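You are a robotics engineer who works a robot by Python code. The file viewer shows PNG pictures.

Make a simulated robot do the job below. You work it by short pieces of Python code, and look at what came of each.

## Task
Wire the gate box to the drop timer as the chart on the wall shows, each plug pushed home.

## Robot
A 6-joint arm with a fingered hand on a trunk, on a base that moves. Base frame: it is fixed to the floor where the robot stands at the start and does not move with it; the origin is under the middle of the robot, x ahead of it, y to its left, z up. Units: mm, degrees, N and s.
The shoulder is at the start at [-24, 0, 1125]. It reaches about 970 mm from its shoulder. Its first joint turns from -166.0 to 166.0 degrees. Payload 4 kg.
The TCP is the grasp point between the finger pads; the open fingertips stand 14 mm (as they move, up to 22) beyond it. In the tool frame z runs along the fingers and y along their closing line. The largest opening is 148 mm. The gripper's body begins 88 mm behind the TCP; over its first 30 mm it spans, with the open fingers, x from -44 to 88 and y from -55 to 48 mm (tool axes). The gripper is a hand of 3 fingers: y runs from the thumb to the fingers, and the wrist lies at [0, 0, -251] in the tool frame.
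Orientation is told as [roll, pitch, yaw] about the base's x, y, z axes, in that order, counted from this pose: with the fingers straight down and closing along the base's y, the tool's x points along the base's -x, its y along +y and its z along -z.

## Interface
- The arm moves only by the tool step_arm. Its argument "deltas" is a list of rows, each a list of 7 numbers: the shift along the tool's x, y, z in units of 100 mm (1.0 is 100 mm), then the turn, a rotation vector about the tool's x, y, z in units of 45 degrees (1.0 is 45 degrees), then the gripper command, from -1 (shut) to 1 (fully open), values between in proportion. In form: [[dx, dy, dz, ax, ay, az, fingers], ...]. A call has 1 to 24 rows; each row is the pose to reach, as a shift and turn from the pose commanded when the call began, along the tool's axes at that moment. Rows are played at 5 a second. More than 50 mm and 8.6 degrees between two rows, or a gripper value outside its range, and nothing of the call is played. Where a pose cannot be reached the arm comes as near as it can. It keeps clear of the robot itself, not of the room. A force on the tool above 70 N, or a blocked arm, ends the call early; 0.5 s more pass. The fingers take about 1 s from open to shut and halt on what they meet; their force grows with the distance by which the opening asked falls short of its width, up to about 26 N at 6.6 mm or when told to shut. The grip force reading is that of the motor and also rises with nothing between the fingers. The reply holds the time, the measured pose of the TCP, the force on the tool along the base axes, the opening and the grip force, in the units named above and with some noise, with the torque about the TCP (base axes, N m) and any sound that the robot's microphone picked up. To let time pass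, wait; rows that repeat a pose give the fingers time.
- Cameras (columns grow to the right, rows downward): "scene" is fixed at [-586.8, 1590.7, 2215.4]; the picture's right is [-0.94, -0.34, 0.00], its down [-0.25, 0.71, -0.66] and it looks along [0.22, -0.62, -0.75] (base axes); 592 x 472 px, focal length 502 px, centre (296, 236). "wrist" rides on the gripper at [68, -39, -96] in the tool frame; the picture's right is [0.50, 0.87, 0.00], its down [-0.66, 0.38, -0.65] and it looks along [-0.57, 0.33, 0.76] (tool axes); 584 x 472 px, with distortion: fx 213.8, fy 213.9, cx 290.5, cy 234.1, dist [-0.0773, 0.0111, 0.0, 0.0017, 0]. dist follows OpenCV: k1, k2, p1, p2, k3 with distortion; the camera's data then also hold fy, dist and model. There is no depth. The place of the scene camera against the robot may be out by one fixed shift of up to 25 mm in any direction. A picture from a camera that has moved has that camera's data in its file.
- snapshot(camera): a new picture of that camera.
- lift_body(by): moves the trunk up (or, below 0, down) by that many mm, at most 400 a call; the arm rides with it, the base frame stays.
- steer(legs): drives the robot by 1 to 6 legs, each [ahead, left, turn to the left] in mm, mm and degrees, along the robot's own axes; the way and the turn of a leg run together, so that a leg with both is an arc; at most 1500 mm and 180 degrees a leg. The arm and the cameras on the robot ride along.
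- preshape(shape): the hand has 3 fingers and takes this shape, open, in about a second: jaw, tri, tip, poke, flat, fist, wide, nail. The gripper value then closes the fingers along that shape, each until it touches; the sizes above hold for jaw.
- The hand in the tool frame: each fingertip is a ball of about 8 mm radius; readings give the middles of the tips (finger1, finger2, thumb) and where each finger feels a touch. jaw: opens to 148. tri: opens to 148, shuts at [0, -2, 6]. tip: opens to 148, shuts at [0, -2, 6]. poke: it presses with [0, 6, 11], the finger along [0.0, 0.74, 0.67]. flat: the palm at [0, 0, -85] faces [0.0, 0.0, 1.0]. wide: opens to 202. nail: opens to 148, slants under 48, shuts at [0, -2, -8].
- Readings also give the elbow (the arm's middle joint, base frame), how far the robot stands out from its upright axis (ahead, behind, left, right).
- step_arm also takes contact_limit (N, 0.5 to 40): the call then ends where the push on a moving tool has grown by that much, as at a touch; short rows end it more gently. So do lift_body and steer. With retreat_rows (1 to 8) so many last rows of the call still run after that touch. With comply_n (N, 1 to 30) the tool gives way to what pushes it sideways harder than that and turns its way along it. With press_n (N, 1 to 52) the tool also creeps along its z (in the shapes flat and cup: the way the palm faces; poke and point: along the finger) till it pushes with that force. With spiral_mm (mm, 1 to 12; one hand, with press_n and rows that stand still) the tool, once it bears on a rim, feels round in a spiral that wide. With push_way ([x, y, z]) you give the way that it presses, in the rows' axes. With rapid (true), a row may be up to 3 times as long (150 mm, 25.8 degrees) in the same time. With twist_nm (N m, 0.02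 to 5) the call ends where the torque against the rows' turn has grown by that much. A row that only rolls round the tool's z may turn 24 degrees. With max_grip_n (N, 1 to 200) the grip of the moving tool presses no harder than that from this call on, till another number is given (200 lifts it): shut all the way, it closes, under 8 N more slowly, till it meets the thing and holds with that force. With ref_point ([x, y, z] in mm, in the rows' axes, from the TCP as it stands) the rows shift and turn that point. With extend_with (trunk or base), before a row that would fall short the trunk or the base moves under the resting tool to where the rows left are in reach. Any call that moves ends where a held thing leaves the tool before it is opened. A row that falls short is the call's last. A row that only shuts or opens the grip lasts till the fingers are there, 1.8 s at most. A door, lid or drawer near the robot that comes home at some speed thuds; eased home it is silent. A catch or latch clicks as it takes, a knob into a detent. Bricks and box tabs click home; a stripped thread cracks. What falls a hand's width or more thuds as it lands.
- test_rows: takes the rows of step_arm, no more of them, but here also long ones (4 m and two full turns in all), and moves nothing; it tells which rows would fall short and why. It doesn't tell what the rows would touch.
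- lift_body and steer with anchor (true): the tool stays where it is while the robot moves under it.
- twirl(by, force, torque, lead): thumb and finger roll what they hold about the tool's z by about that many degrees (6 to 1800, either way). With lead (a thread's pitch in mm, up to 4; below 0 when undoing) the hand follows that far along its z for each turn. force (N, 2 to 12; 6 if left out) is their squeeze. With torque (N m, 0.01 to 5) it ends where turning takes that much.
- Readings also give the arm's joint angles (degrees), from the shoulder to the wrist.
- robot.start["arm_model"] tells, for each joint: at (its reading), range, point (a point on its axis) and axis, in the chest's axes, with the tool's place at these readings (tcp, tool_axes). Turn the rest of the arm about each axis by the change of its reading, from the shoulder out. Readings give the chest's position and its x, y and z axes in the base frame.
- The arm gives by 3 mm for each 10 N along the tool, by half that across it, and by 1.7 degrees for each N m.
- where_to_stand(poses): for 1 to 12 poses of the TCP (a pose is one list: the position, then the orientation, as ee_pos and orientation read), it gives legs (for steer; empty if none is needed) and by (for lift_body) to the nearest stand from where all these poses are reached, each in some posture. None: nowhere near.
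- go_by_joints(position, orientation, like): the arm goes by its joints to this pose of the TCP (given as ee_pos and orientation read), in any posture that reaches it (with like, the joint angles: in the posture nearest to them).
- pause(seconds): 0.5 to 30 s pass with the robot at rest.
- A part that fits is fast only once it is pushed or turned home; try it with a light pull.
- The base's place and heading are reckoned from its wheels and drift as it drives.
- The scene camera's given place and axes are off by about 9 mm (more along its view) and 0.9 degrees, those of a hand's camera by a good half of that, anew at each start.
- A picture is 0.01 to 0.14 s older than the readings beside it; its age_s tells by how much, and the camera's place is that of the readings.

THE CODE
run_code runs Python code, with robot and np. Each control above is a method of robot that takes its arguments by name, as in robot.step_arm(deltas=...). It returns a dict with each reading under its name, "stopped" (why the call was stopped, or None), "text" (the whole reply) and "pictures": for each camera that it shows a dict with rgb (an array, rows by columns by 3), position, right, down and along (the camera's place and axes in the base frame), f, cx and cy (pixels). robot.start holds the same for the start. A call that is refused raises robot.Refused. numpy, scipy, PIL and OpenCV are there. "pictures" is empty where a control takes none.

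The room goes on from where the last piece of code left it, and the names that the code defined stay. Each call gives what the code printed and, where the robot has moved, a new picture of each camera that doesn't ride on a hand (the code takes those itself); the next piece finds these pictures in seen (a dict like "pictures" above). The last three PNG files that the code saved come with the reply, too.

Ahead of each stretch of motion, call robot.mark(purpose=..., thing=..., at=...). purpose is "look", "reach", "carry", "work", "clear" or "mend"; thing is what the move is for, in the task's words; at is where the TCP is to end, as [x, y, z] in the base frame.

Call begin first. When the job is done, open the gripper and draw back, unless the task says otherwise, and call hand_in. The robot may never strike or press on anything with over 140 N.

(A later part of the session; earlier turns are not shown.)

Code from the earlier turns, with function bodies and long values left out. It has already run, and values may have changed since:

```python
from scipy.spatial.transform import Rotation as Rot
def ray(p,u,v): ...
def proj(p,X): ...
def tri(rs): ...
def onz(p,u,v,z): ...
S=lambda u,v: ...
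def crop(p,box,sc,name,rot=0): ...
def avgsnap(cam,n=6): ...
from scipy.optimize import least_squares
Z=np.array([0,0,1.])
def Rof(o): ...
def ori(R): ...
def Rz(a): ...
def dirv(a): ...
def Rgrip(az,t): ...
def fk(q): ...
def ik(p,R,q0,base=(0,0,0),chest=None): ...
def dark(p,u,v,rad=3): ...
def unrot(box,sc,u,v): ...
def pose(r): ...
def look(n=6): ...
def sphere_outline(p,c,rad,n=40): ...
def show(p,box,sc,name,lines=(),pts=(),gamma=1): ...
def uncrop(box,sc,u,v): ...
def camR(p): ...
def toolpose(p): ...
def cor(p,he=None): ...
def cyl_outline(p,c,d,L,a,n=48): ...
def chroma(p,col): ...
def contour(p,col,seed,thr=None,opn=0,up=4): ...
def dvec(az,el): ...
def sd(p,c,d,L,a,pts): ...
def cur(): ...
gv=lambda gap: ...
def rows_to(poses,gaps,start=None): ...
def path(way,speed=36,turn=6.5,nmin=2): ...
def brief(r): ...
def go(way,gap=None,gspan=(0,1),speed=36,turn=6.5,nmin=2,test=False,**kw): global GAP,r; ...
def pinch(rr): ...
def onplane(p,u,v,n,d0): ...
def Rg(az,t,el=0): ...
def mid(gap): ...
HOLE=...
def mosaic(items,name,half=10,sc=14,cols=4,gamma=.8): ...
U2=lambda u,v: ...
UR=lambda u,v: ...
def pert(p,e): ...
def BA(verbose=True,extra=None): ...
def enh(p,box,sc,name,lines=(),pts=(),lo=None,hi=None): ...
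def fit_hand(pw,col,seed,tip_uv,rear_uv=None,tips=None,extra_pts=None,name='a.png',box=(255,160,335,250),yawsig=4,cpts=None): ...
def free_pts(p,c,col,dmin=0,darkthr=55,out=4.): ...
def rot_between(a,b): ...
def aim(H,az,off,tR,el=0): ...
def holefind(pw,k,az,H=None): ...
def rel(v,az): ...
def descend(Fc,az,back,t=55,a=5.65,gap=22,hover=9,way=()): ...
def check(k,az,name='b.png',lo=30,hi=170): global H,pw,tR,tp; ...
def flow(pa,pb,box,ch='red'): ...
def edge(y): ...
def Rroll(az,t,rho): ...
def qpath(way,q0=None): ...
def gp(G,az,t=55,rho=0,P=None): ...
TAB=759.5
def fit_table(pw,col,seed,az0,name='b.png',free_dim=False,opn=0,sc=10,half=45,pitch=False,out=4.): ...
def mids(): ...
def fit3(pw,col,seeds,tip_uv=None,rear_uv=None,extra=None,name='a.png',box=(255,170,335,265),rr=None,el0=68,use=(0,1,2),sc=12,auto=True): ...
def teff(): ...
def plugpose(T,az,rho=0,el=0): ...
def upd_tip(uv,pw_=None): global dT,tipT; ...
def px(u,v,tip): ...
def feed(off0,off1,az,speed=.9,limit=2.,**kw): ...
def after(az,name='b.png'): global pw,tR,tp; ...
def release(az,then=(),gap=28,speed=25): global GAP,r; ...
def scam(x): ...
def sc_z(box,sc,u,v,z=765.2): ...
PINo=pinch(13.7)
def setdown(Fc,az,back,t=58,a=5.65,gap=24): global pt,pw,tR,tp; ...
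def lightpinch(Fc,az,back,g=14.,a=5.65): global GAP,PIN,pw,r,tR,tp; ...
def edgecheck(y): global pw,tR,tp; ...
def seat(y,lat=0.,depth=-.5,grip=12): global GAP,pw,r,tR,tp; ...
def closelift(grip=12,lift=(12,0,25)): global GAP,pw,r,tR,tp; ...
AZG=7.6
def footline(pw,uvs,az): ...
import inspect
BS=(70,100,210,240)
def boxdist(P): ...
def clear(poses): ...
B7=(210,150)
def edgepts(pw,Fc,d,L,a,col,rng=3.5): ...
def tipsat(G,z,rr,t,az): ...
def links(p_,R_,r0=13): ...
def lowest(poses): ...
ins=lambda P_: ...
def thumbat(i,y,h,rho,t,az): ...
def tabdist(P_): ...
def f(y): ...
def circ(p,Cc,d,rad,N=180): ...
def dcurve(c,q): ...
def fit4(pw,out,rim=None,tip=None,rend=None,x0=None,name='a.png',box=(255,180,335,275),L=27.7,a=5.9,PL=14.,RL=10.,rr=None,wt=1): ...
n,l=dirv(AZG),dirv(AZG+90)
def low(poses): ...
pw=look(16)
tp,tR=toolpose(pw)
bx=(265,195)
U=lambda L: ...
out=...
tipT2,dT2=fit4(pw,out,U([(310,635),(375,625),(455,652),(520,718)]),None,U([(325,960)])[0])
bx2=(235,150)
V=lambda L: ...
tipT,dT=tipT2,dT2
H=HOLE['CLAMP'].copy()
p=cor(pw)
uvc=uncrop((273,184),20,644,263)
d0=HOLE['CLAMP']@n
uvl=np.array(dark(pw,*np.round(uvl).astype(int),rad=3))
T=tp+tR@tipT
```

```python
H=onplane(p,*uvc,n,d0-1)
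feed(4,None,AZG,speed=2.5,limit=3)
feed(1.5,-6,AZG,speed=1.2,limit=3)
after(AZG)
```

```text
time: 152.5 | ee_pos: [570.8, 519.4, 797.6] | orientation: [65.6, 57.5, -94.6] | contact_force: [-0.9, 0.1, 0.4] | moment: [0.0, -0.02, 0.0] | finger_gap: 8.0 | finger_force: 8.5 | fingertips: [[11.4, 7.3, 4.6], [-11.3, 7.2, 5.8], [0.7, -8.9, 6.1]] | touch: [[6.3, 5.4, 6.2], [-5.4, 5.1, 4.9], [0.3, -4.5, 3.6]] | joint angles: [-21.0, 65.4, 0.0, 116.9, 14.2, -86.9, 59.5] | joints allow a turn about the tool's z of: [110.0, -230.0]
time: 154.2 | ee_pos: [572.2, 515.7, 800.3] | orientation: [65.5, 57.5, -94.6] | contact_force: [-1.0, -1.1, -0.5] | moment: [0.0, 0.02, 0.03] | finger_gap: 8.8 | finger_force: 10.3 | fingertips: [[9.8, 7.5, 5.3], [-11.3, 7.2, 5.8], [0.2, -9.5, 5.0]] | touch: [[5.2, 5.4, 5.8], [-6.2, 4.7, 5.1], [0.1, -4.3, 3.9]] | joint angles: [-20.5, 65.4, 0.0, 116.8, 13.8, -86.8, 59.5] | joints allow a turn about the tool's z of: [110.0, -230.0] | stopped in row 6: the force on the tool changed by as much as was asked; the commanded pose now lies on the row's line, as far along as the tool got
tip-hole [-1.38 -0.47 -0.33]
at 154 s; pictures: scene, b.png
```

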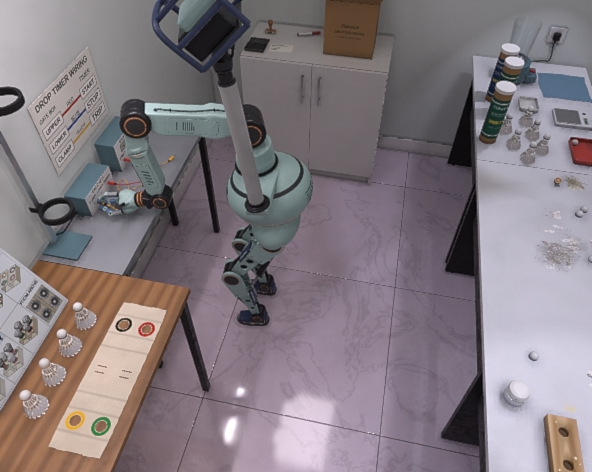

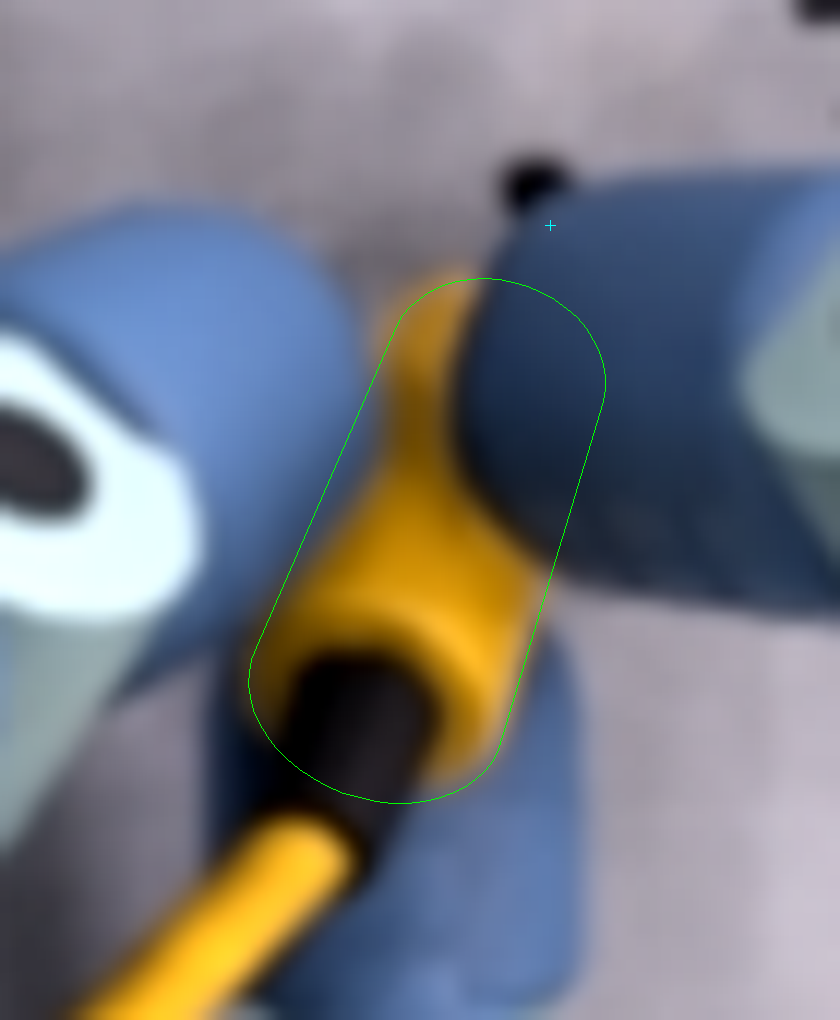

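```python
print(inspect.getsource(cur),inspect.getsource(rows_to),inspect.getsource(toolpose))
pw=look(20);tp,tR=toolpose(pw);p=cor(pw)
enh(pw,(265,195,315,265),16,'b.png',lo=20,hi=190);enh(pw,(285,185,320,220),25,'c.png',lo=20,hi=190)
```

```text
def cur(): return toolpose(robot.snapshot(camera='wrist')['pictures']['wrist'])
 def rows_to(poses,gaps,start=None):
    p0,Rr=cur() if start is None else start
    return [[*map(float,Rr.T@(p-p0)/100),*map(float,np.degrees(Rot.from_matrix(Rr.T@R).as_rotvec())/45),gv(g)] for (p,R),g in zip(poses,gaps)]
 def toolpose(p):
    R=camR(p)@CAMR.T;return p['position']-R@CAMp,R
at 154 s; pictures: b.png, c.png
```

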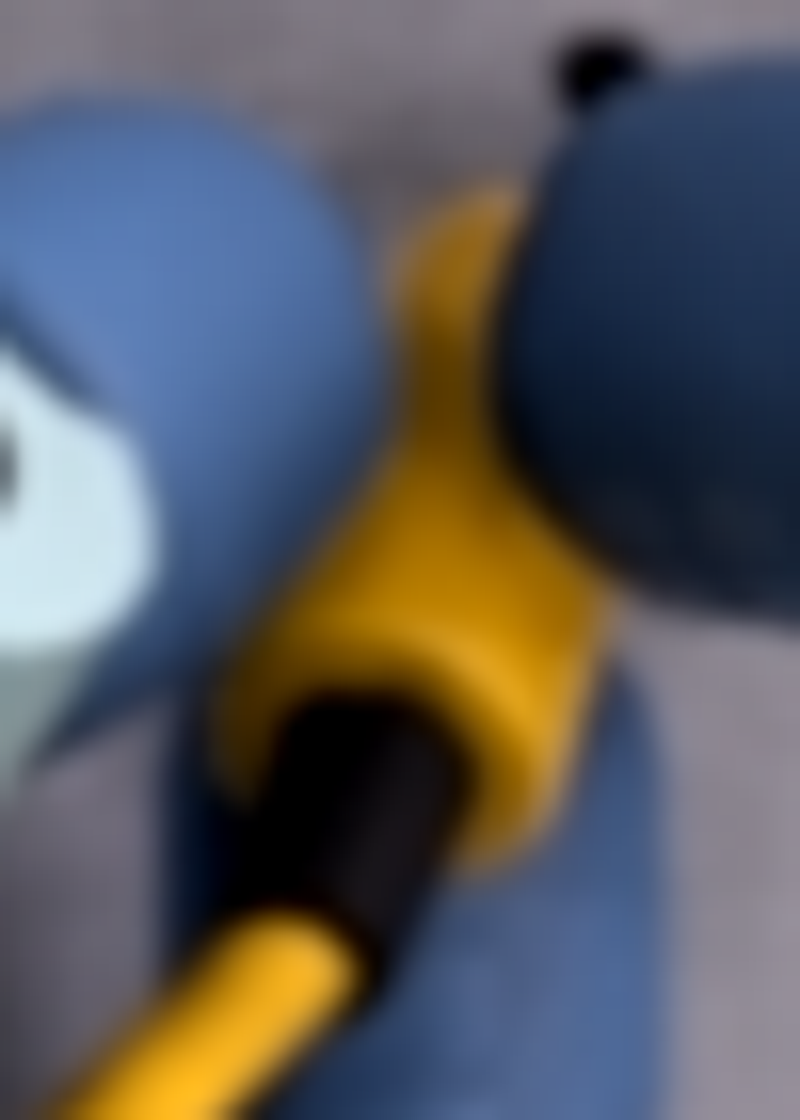

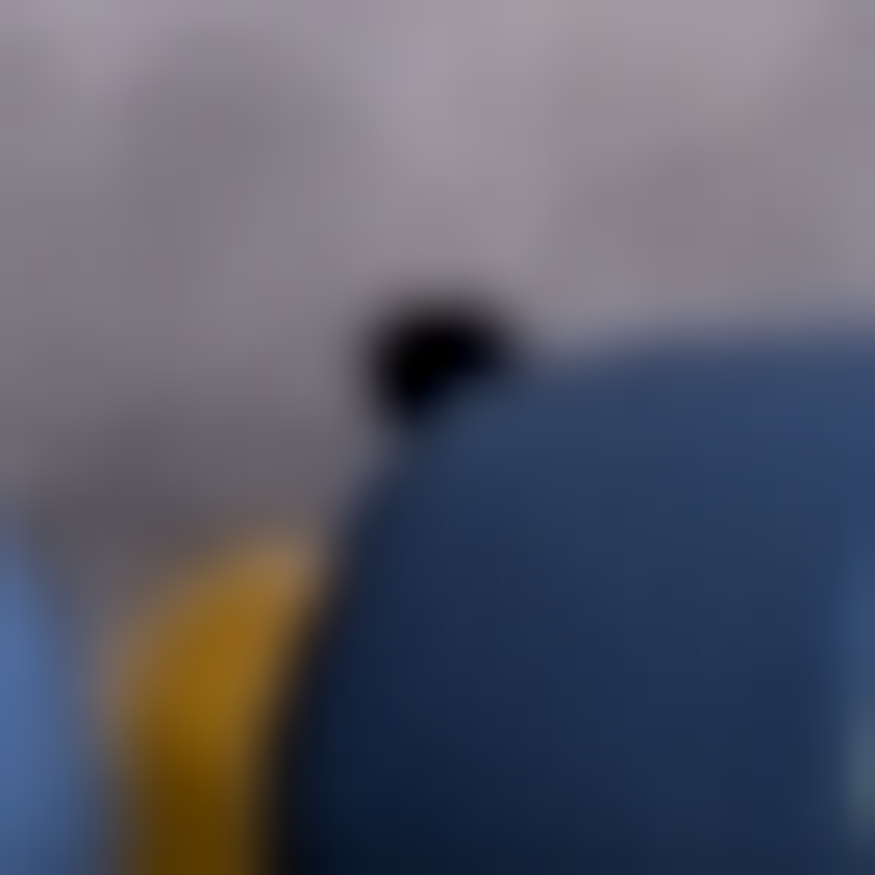

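```python
bx=(265,195);U=lambda L:np.array([uncrop(bx,16,*q) for q in L])
out=U([(388,290),(410,240),(450,202),(490,184),(522,188),(618,600),(606,650),(590,715),(568,785),(545,842),(512,868),(472,878),(211,730),(218,685),(228,780)])
tipT2,dT2=fit4(pw,out,U([(310,632),(375,622),(452,648),(517,712)]),None,U([(312,958)])[0]);print(tipT2,dT2,'world',tR@dT2,n)
uvc=uncrop((285,185),25,443,378);T=tp+tR@tipT2
print(proj(p,T),uvc)
Hh=onplane(p,*uvc,n,T@n);print(rel(Hh-T,AZG))
uvl=proj(p,Hh-60*l)[0];uvl=np.array(dark(pw,*np.round(uvl).astype(int),rad=3));print(np.linalg.norm(onplane(p,*uvl,n,T@n)-Hh))
```

```text
x [ 2.15  4.64 18.5   0.09  0.21  5.63  9.89] sig [0.53 0.33 0.85 0.02 0.01 0.5  0.53] tips behind front [11.66 13.03 16.18] res [ 0.2  0.3  0.3  0.8 -0.4  0.7  1.   1.3  0.9  1.   0.4 -0.7  1.2  1.7  0.4  0.3  0.7  0.2  0.7  0.6  0.3 -1.6  2.3 -0.5 -0.2 -0.1]
[ 3.35  7.44 32.17] [0.09 0.2  0.98] world [ 0.99  0.15 -0.05] [0.99 0.13 0.  ]
[[302.01 203.04]] (302.24, 199.64)
[0.   2.33 1.37]
59.587217462926645
at 154 s; pictures: a.png
```

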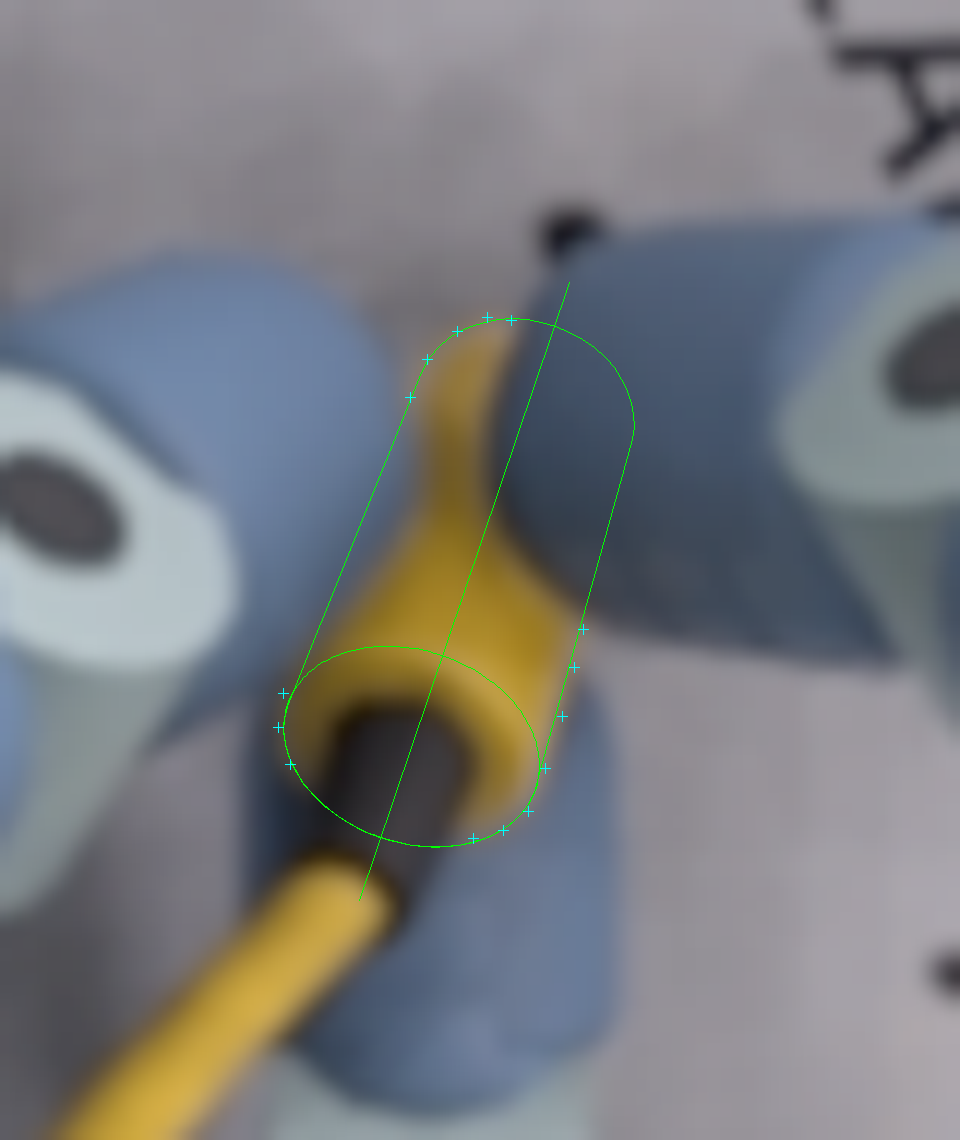

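```python
tipT,dT=tipT2,dT2;H=Hh.copy();dv=Hh-T
robot.mark(purpose='work',thing='yellow plug into CLAMP',at=list(tp+dv+14*n))
go([(tp-1.6*n+.3*dv,tR),(tp-1.3*n+dv,tR),(tp+dv+6.5*n,tR)],speed=1.3,contact_limit=3.5)
after(AZG)
```

```text
time: 157.2 | ee_pos: [576.3, 519.5, 800.2] | orientation: [65.6, 57.5, -94.6] | contact_force: [-1.6, -0.1, 0.1] | moment: [-0.02, -0.03, 0.01] | finger_gap: 8.9 | finger_force: 11.6 | fingertips: [[9.8, 7.5, 5.3], [-11.3, 7.2, 5.8], [0.2, -9.5, 5.0]] | touch: [[6.0, 5.3, 6.5], [-5.9, 5.5, 4.6], [0.2, -3.0, 4.2]] | joint angles: [-20.6, 65.1, 0.0, 116.2, 13.9, -86.0, 59.3] | joints allow a turn about the tool's z of: [110.0, -230.0] | stopped in row 11: the force on the tool changed by as much as was asked; the commanded pose now lies on the row's line, as far along as the tool got
tip-hole [ 4.33 -1.09 -0.21]
at 157 s; pictures: scene, b.png
```

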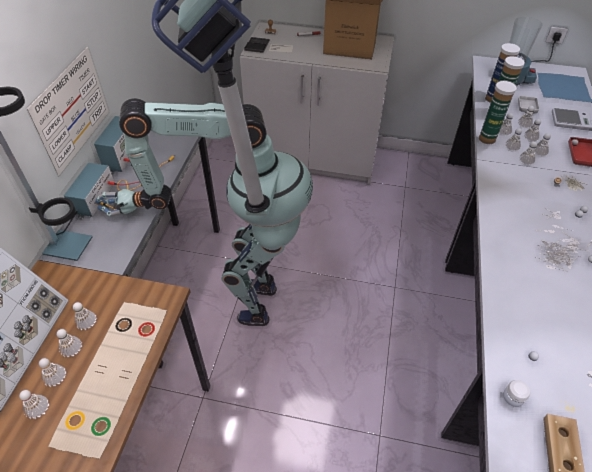

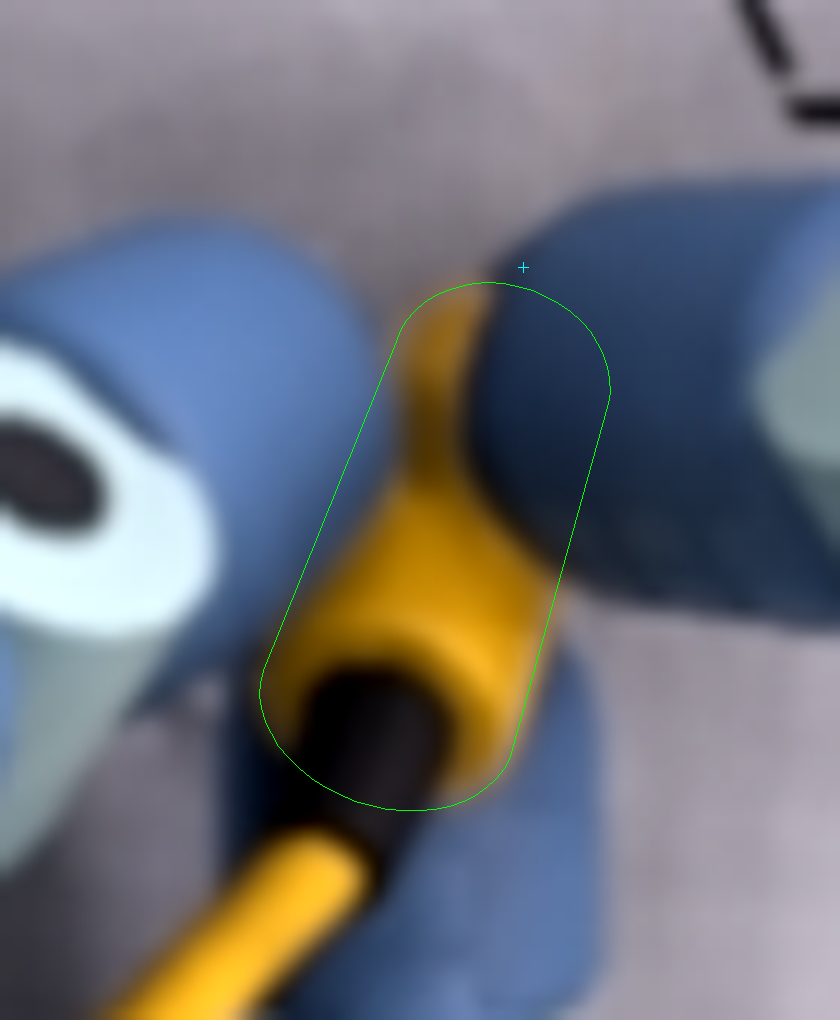

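```python
tp,tR=cur()
robot.mark(purpose='work',thing='press the yellow plug home in CLAMP',at=list(tp+10*n))
fw=list(map(float,tR.T@n))
r=robot.step_arm(deltas=[[0,0,0,0,0,0,-1]]*10,press_n=15,push_way=fw,max_grip_n=22);brief(r)
after(AZG)
```

```text
time: 159.6 | ee_pos: [584.7, 519.8, 800.7] | orientation: [65.6, 57.4, -94.5] | contact_force: [-9.6, -0.6, 0.7] | mean force: [-9.69, -0.99, 0.44] | moment: [-0.03, -0.07, -0.03] | finger_gap: 9.2 | finger_force: 22.1 | fingertips: [[10.4, 5.6, 3.7], [-11.0, 6.2, 4.6], [-0.4, -7.8, 5.0]] | touch: [[5.8, 5.0, 5.2], [-6.4, 4.4, 3.9], [-0.1, -4.3, 3.8]] | joint angles: [-20.1, 65.0, 0.0, 114.7, 13.4, -84.3, 58.9] | joints allow a turn about the tool's z of: [110.0, -230.0] | heard: snap
tip-hole [14.4  -0.07 -0.65]
at 160 s; pictures: scene, b.png
```

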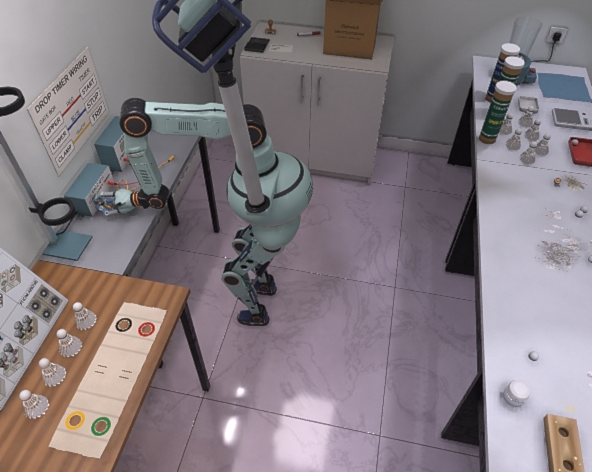

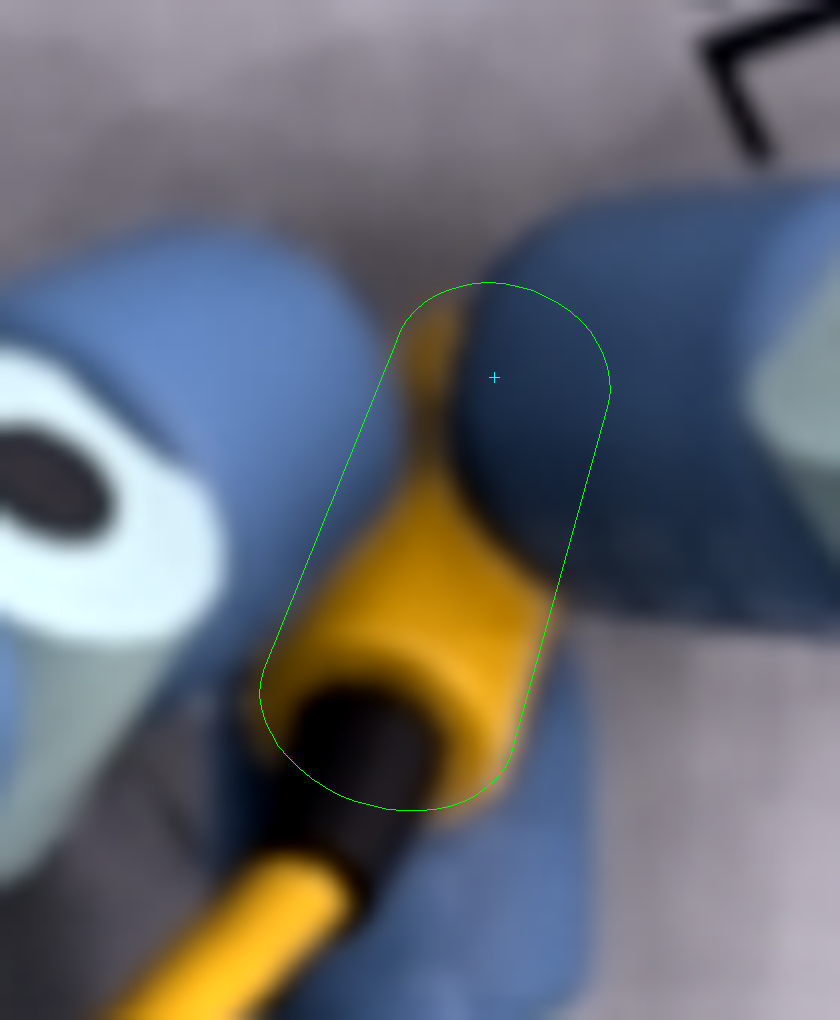

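```python
r=robot.step_arm(deltas=[[0,0,0,0,0,0,-1]]*4,press_n=15,push_way=fw);brief(r)
after(AZG,'a.png')
robot.mark(purpose='work',thing='light pull on the yellow plug in CLAMP',at=list(tp))
bw=list(map(float,-tR.T@n))
r=robot.step_arm(deltas=[[0,0,0,0,0,0,-1]]*6,press_n=3,push_way=bw);brief(r)
after(AZG)
sc=avgsnap('scene');crop(sc,BS,7,'c.png')
```

```text
time: 160.9 | ee_pos: [586.5, 520.4, 801.3] | orientation: [65.5, 57.4, -94.5] | contact_force: [-14.8, -0.1, 1.2] | mean force: [-12.12, -0.53, 0.75] | moment: [0.0, -0.04, -0.03] | finger_gap: 9.3 | finger_force: 22.4 | fingertips: [[10.4, 5.6, 3.7], [-10.0, 6.0, 4.0], [-0.4, -7.8, 5.0]] | touch: [[6.9, 4.3, 5.7], [-6.1, 4.4, 3.8], [-0.3, -4.3, 4.5]] | joint angles: [-19.9, 65.1, 0.0, 114.4, 13.2, -84.0, 58.8] | joints allow a turn about the tool's z of: [110.0, -230.0]
tip-hole [14.81  0.02 -0.88]
time: 162.6 | ee_pos: [585.5, 519.7, 799.4] | orientation: [65.8, 57.6, -94.6] | contact_force: [4.0, 2.3, -0.8] | mean force: [2.33, 1.72, -0.32] | moment: [-0.02, 0.01, 0.02] | finger_gap: 8.1 | finger_force: 21.6 | fingertips: [[9.9, 6.9, 5.7], [-10.3, 7.3, 5.0], [-0.4, -7.8, 5.0]] | touch: [[6.2, 4.4, 6.2], [-5.8, 5.6, 4.4], [-0.2, -3.7, 4.0]] | joint angles: [-20.2, 65.2, 0.0, 114.8, 13.5, -84.8, 59.0] | joints allow a turn about the tool's z of: [110.0, -230.0]
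tip-hole [14.44  0.9  -1.64]
at 163 s; pictures: scene, a.png, b.png, c.png
```

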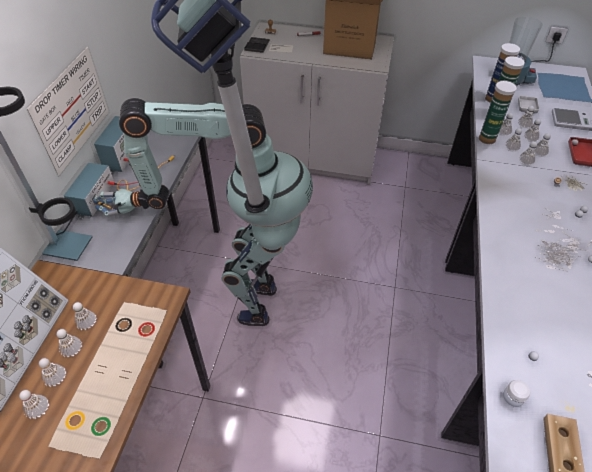

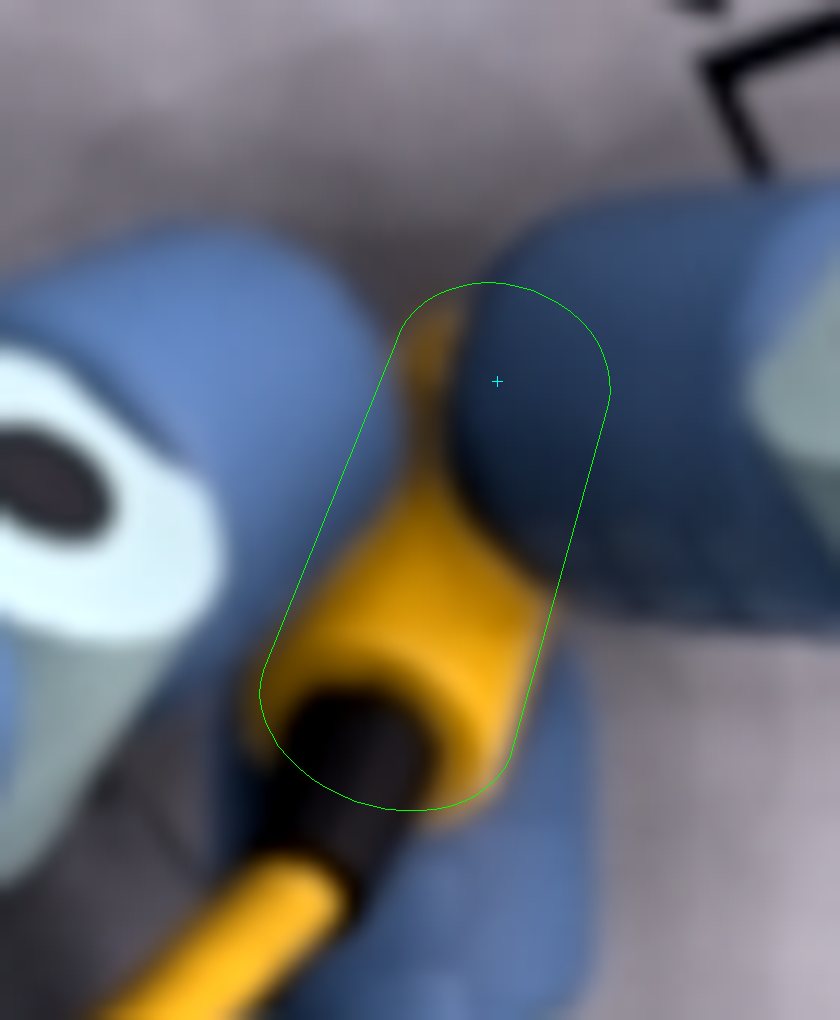

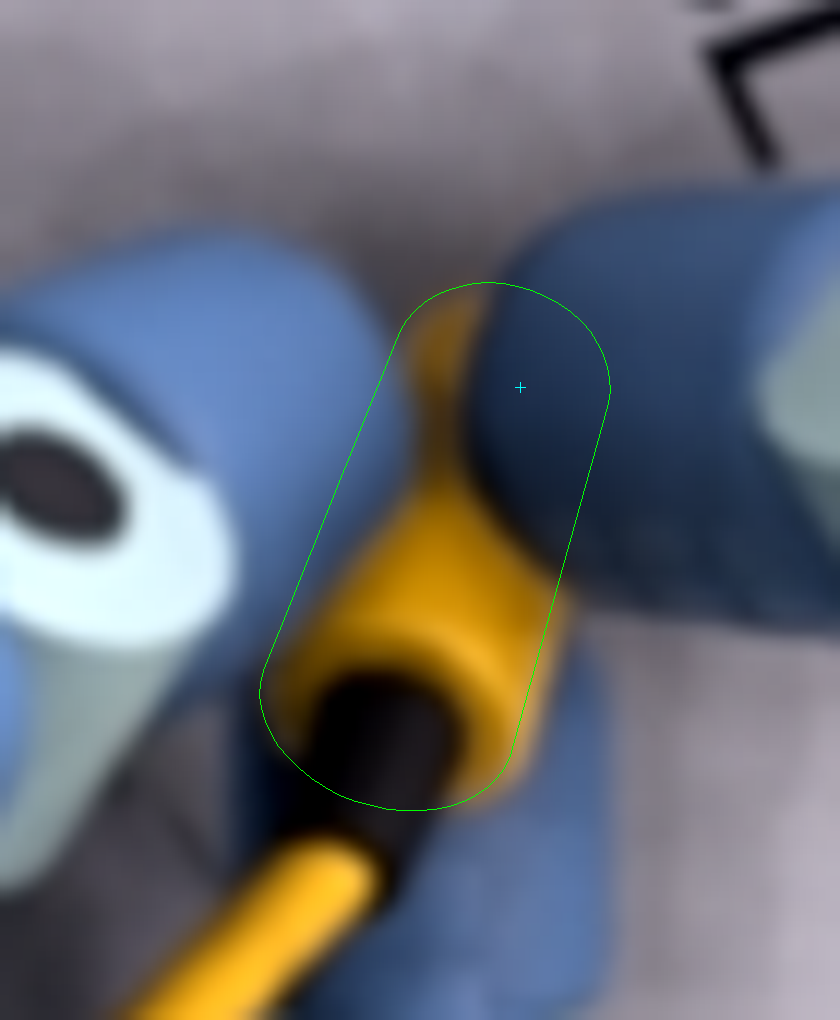

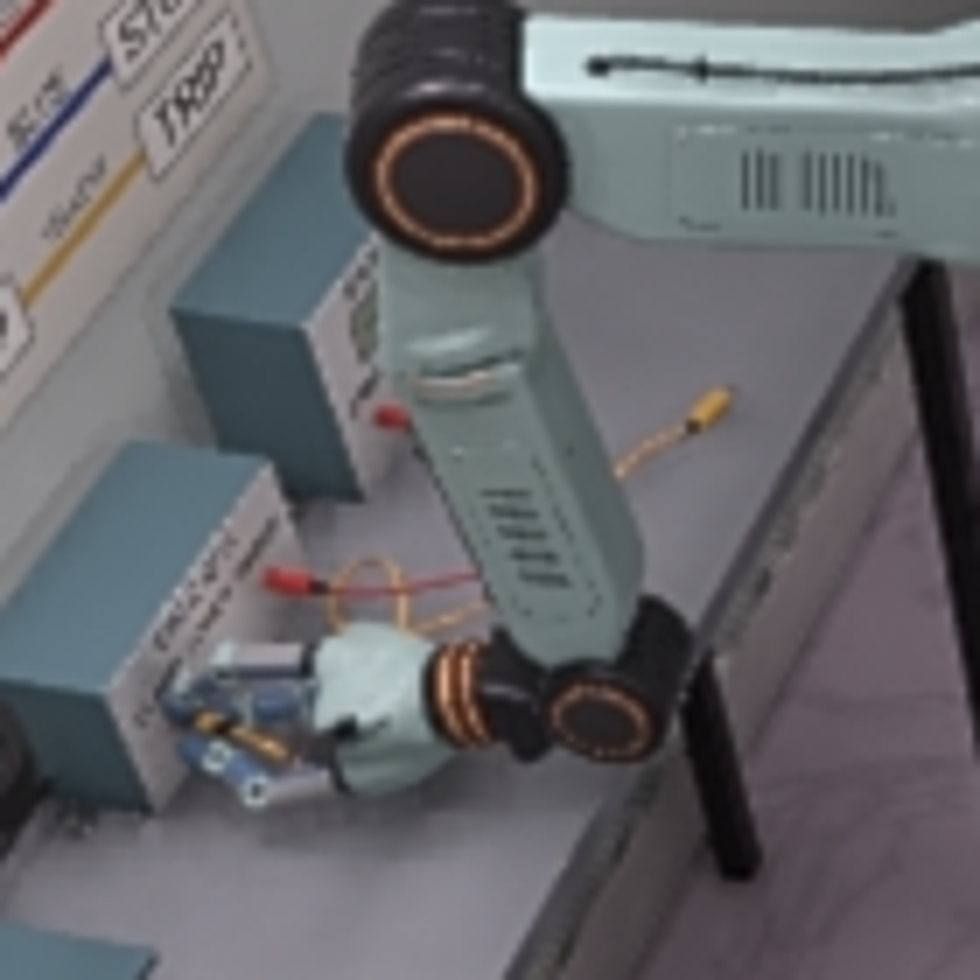

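```python
Pr,Pf=sc_z(BS,7,697,423,765.4),sc_z(BS,7,723,394,765.4);print(Pr,Pf,np.degrees(np.arctan2(*(Pf-Pr)[[1,0]])))
# offset of the scene estimate, from the earlier pair seen by both cameras
off=np.mean([np.array([530.2,93.4])+14*np.array([.054,.998])-[528.5,110.7],np.array([496.4,109.1])+14*np.array([.21,.978])-[495.2,122.9]],0);print(off)
Mid=(Pr+Pf)/2+np.r_[off,0];azA=-100;G=Mid-7*dirv(azA);print(G,ins(G))
W=[gp([520,390,850],-25,66,P=PINo),gp([484,215,815],-82,59,P=PINo),gp([G[0],G[1],783],azA,58,P=PINo)]
tp,tR=cur()
ps=go([(tp-5*n+6*Z,tR),(tp-14*n+34*Z,tR)]+W,speed=30,turn=7.2,test=True);clear(ps[::2])
```

```text
[477.29 163.56 765.4 ] [475.47 133.29 765.4 ] -93.44277081599729
[ 3.3  -1.72]
[480.89 153.6  765.4 ] 62.72876481549657
21 every row is in reach
fingertips at the last pose, as now bent (base frame): [[476.0, 143.0, 801.0], [468.0, 154.0, 787.0], [485.0, 150.0, 788.0]]
[579. 521. 810.] [ 22. 125. 134. 270.  57.  65.  82.] [ 49. 109.  74. 105. 117.  29.  29.]
[563. 512. 841.] [ 39. 140. 152. 292.  86.  89.  94.] [ 79. 143. 108. 143. 149.  61.  62.]
[545. 476. 851.] [ 62. 148. 173. 311. 108. 123. 105.] [ 90. 159. 125. 168. 161.  74.  76.]
[528. 427. 857.] [ 85. 153. 190. 320. 127. 155. 115.] [ 95. 170. 137. 188. 168.  83.  85.]
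[516. 384. 859.] [104. 150. 197. 314. 139. 178. 119.] [ 96. 174. 144. 202. 170.  88.  88.]
[506. 346. 856.] [120. 143. 196. 297. 148. 195. 118.] [ 93. 174. 143. 205. 167.  85.  87.]
[497. 308. 849.] [137. 134. 191. 271. 149. 208. 116.] [ 86. 169. 140. 204. 161.  80.  81.]
[490. 269. 839.] [148. 123. 182. 239. 152. 215. 115.] [ 76. 161. 133. 201. 151.  72.  73.]
[485. 229. 828.] [159. 101. 170. 202. 160. 215. 112.] [ 65. 151. 124. 195. 140.  62.  62.]
[482. 187. 811.] [168.  91. 154. 161. 167. 211. 109.] [ 48. 134. 108. 182. 123.  46.  46.]
[481. 155. 792.] [174.  90. 144. 128. 172. 207. 108.] [ 29. 116.  90. 165. 104.  28.  28.]
at 163 s; pictures: scene
```

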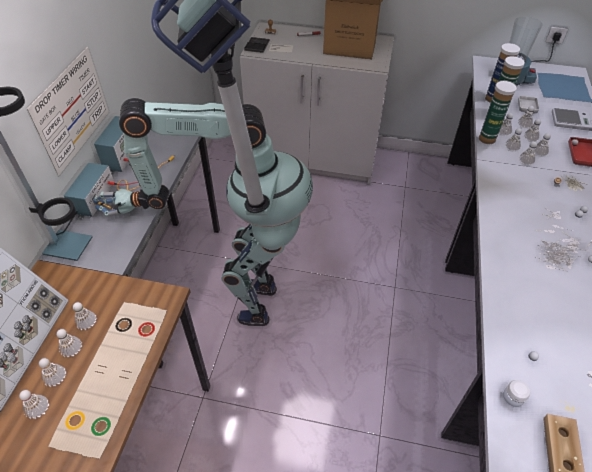

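```python
W[-1]=gp([G[0]+3,G[1],784],azA,58,P=PINo)
robot.mark(purpose='clear',thing='yellow plug in CLAMP',at=list(tp-14*n+34*Z))
r=robot.step_arm(deltas=[[0,0,0,0,0,0,gv(24)]],max_grip_n=7);GAP=24;brief(r)
tp,tR=cur()
robot.mark(purpose='reach',thing='other yellow lead plug',at=list(W[-1][0]))
go([(tp-5*n+6*Z,tR),(tp-14*n+34*Z,tR)]+W,speed=28,turn=7.2)
pw=look(12);tp,tR=toolpose(pw)
show(pw,(0,0,584,472),2,'a.png',gamma=.8);show(pw,(210,150,370,310),7,'b.png',gamma=.7)
sc=avgsnap('scene');crop(sc,BS,7,'c.png')
```

```text
time: 164.1 | ee_pos: [585.6, 519.6, 799.4] | orientation: [65.5, 57.5, -94.5] | contact_force: [-0.7, -0.2, 0.3] | mean force: [-0.36, -0.02, 0.51] | moment: [0.02, 0.02, 0.03] | finger_gap: 26.1 | finger_force: 0.1 | fingertips: [[18.6, 10.2, 6.3], [-17.0, 11.0, 5.8], [0.2, -19.7, 5.3]] | joint angles: [-20.2, 65.1, 0.0, 114.7, 13.5, -84.5, 58.9] | joints allow a turn about the tool's z of: [110.0, -230.0]
time: 168.8 | ee_pos: [480.8, 152.8, 794.7] | orientation: [38.5, 47.2, 127.0] | contact_force: [0.3, 0.5, -0.7] | moment: [0.04, -0.02, 0.01] | finger_gap: 24.5 | finger_force: 0.1 | fingertips: [[18.6, 10.2, 6.3], [-17.3, 9.9, 6.1], [0.2, -19.7, 5.3]] | joint angles: [-2.3, 57.4, 0.0, 98.6, 119.9, -65.4, 43.4] | joints allow a turn about the tool's z of: [130.0, -210.0]
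at 169 s; pictures: scene, a.png, b.png, c.png
```

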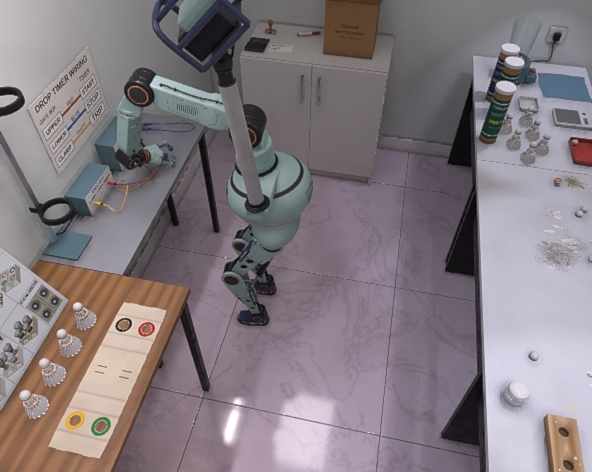

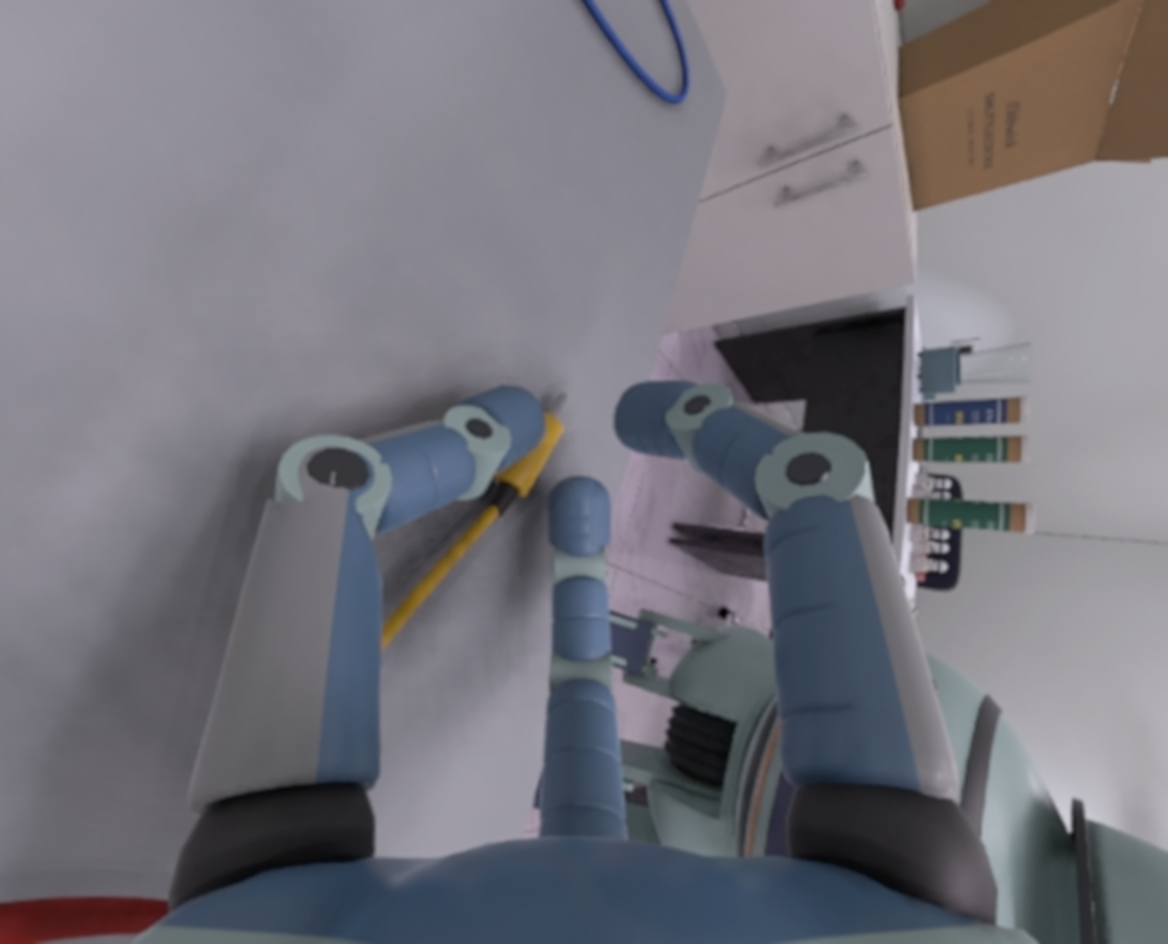

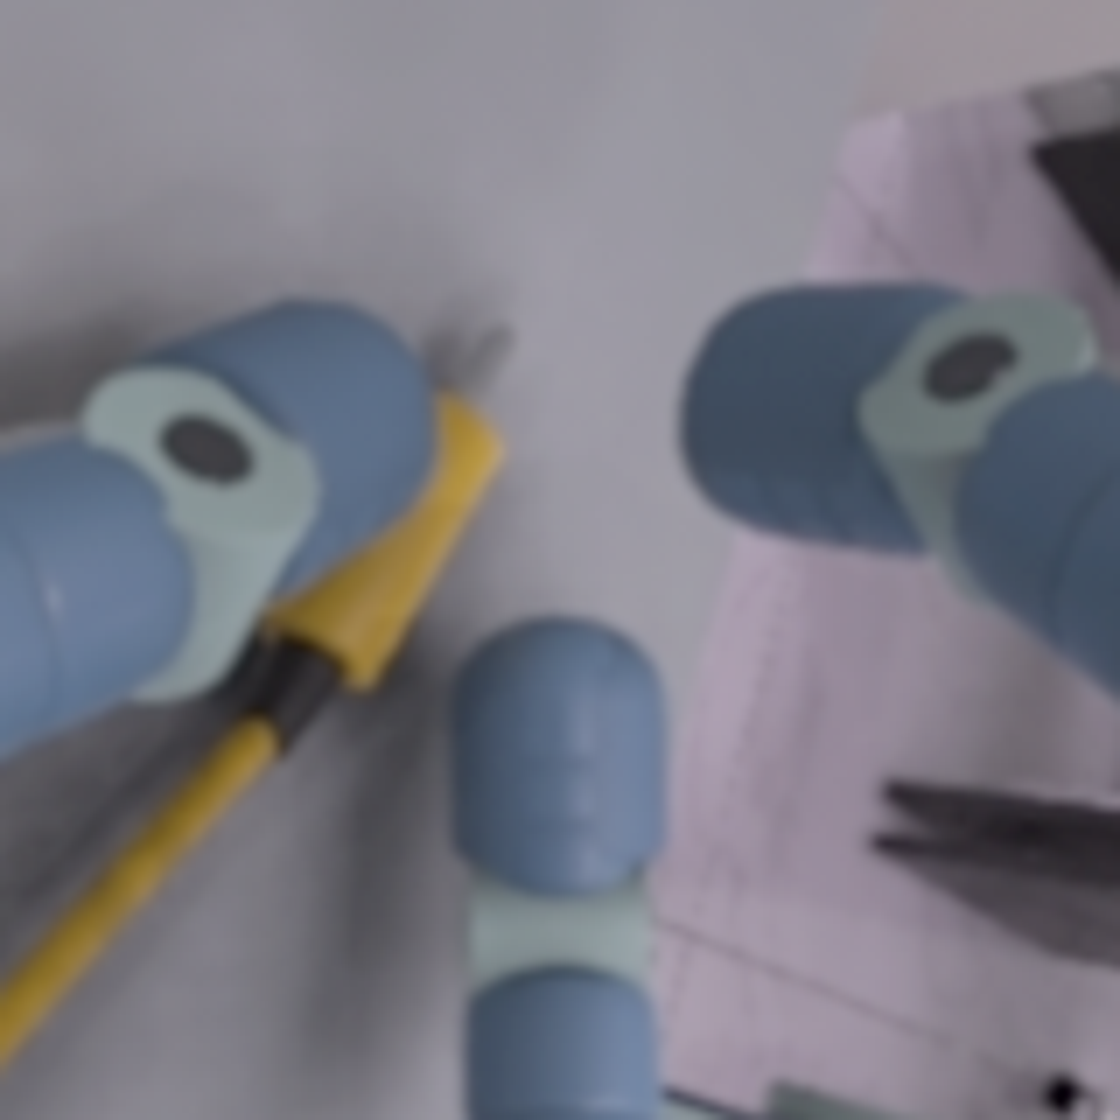

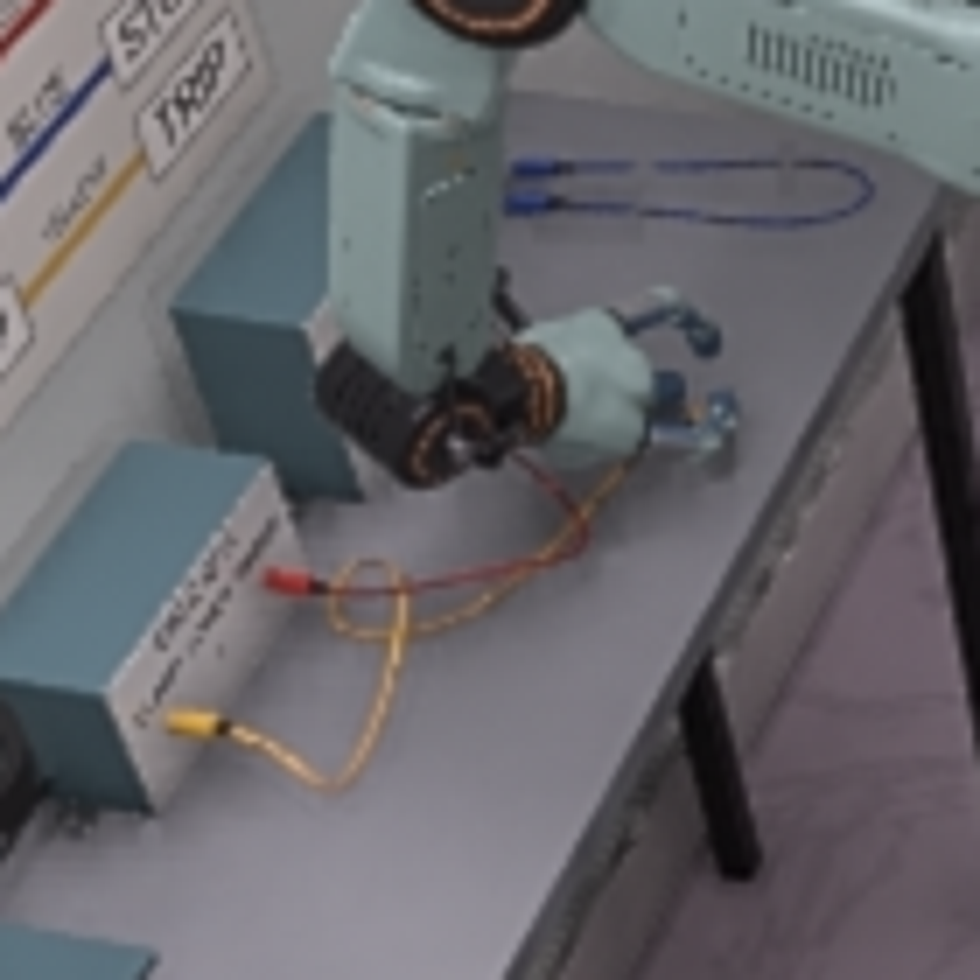

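```python
def fit_tab2(pw,col,F0,az0,tip=None,name='b.png',L=27.7,a=5.9):
    p=cor(pw);y=np.r_[F0[:2],az0]
    for it in range(2):
        ca=edgepts(pw,np.r_[y[:2],TAB+a],dirv(y[2]),L,a,col)
        def f(y):
            Fc=np.r_[y[:2],TAB+a];d=dirv(y[2]);return np.r_[sd(p,Fc-L/2*d,d,L,a,ca),2*(proj(p,Fc+14*d)[0]-tip) if tip is not None else []]
        s=least_squares(f,y,loss='soft_l1',f_scale=.4);y=s.x
    Fc=np.r_[y[:2],TAB+a];d=dirv(y[2]);print('fit2',y,np.abs(s.fun).mean().round(2),len(ca));u,v=proj(p,Fc-14*d)[0].round().astype(int)
    if name: show(pw,(u-45,v-45,u+45,v+45),11,name,[cyl_outline(p,Fc-L/2*d,d,L,a)[0],proj(p,np.array([Fc,Fc+14*d]))],pts=ca[::2],gamma=.7)
    return Fc,y[2]
F0,az0=fit_table(pw,'yellow',uncrop(B7,7,400,580),-100,name=None,out=3.)
FA,azA=fit_tab2(pw,'yellow',F0,az0,uncrop(B7,7,510,328))
```

```text
yellow front [478.35 134.54 765.4 ] az -95.7 el -0.0 L 27.7 a 5.90 res 0.07 n 65
fit2 [478.3  133.93 -95.28] 0.45 48
at 169 s; pictures: b.png
```

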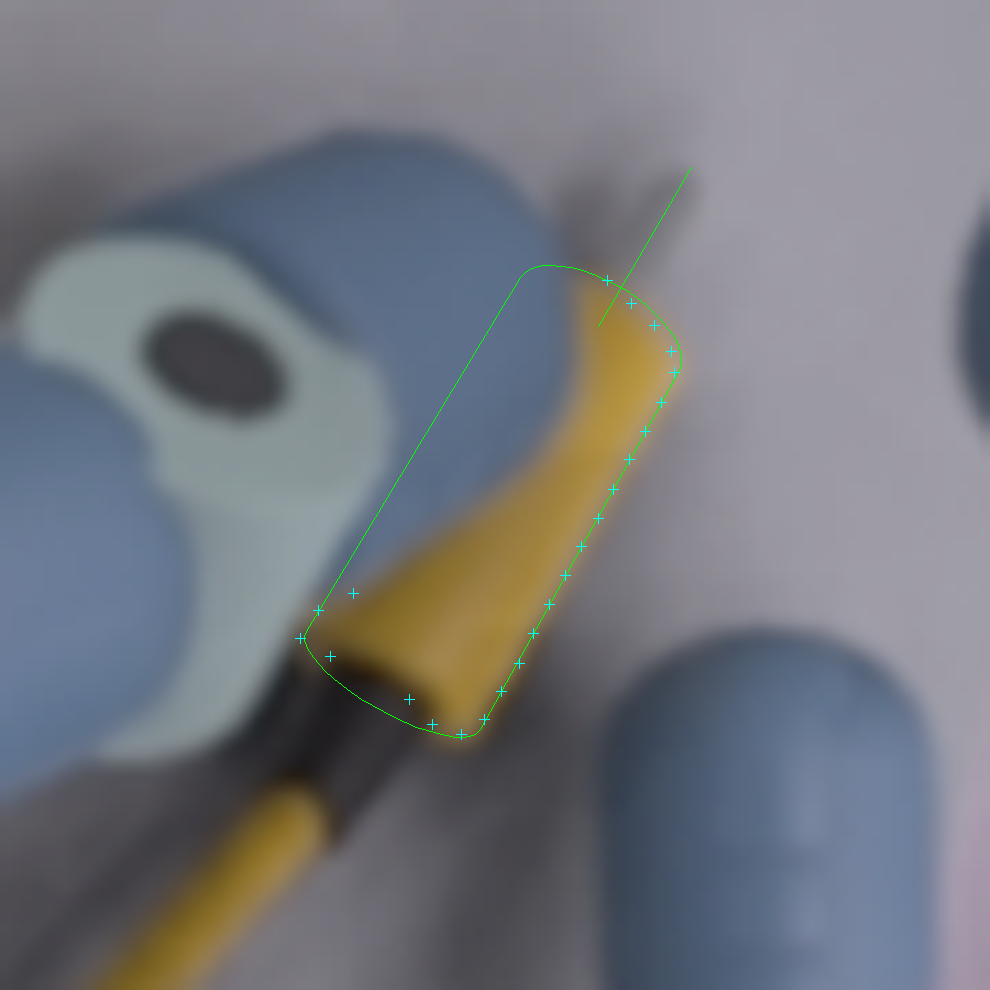

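```python
robot.mark(purpose='reach',thing='other yellow lead plug',at=list(FA-21*dirv(azA)+[0,0,10]))
setdown(FA,azA,21,t=58,a=5.65)
F0,az0=fit_table(pw,'yellow',proj(cor(pw),FA-10*dirv(azA))[0],azA,name=None,out=3.)
FA,azA=fit_tab2(pw,'yellow',F0,az0)
```

```text
time: 170.7 | ee_pos: [479.8, 156.8, 781.2] | orientation: [38.4, 47.2, 132.1] | contact_force: [0.4, 0.3, 0.5] | moment: [-0.01, -0.02, 0.0] | finger_gap: 23.7 | finger_force: 0.2 | fingertips: [[18.6, 10.2, 6.3], [-17.3, 9.9, 6.1], [0.2, -19.7, 5.3]] | touch: [-, -, [-5.7, -21.2, 14.9]] | joint angles: [-3.4, 58.5, 0.0, 101.0, 114.8, -63.0, 46.5] | joints allow a turn about the tool's z of: [120.0, -220.0] | stopped in row 7: the force on the tool changed by as much as was asked; the commanded pose now lies on the row's line, as far along as the tool got
off [-1.08  0.73  1.57] [793.6, 767.2, 767.9]
yellow front [479.5  135.25 765.4 ] az -95.4 el -0.0 L 27.7 a 5.90 res 0.16 n 87
fit2 [479.5  135.13 -95.39] 0.09 42
at 171 s; pictures: scene, b.png
```

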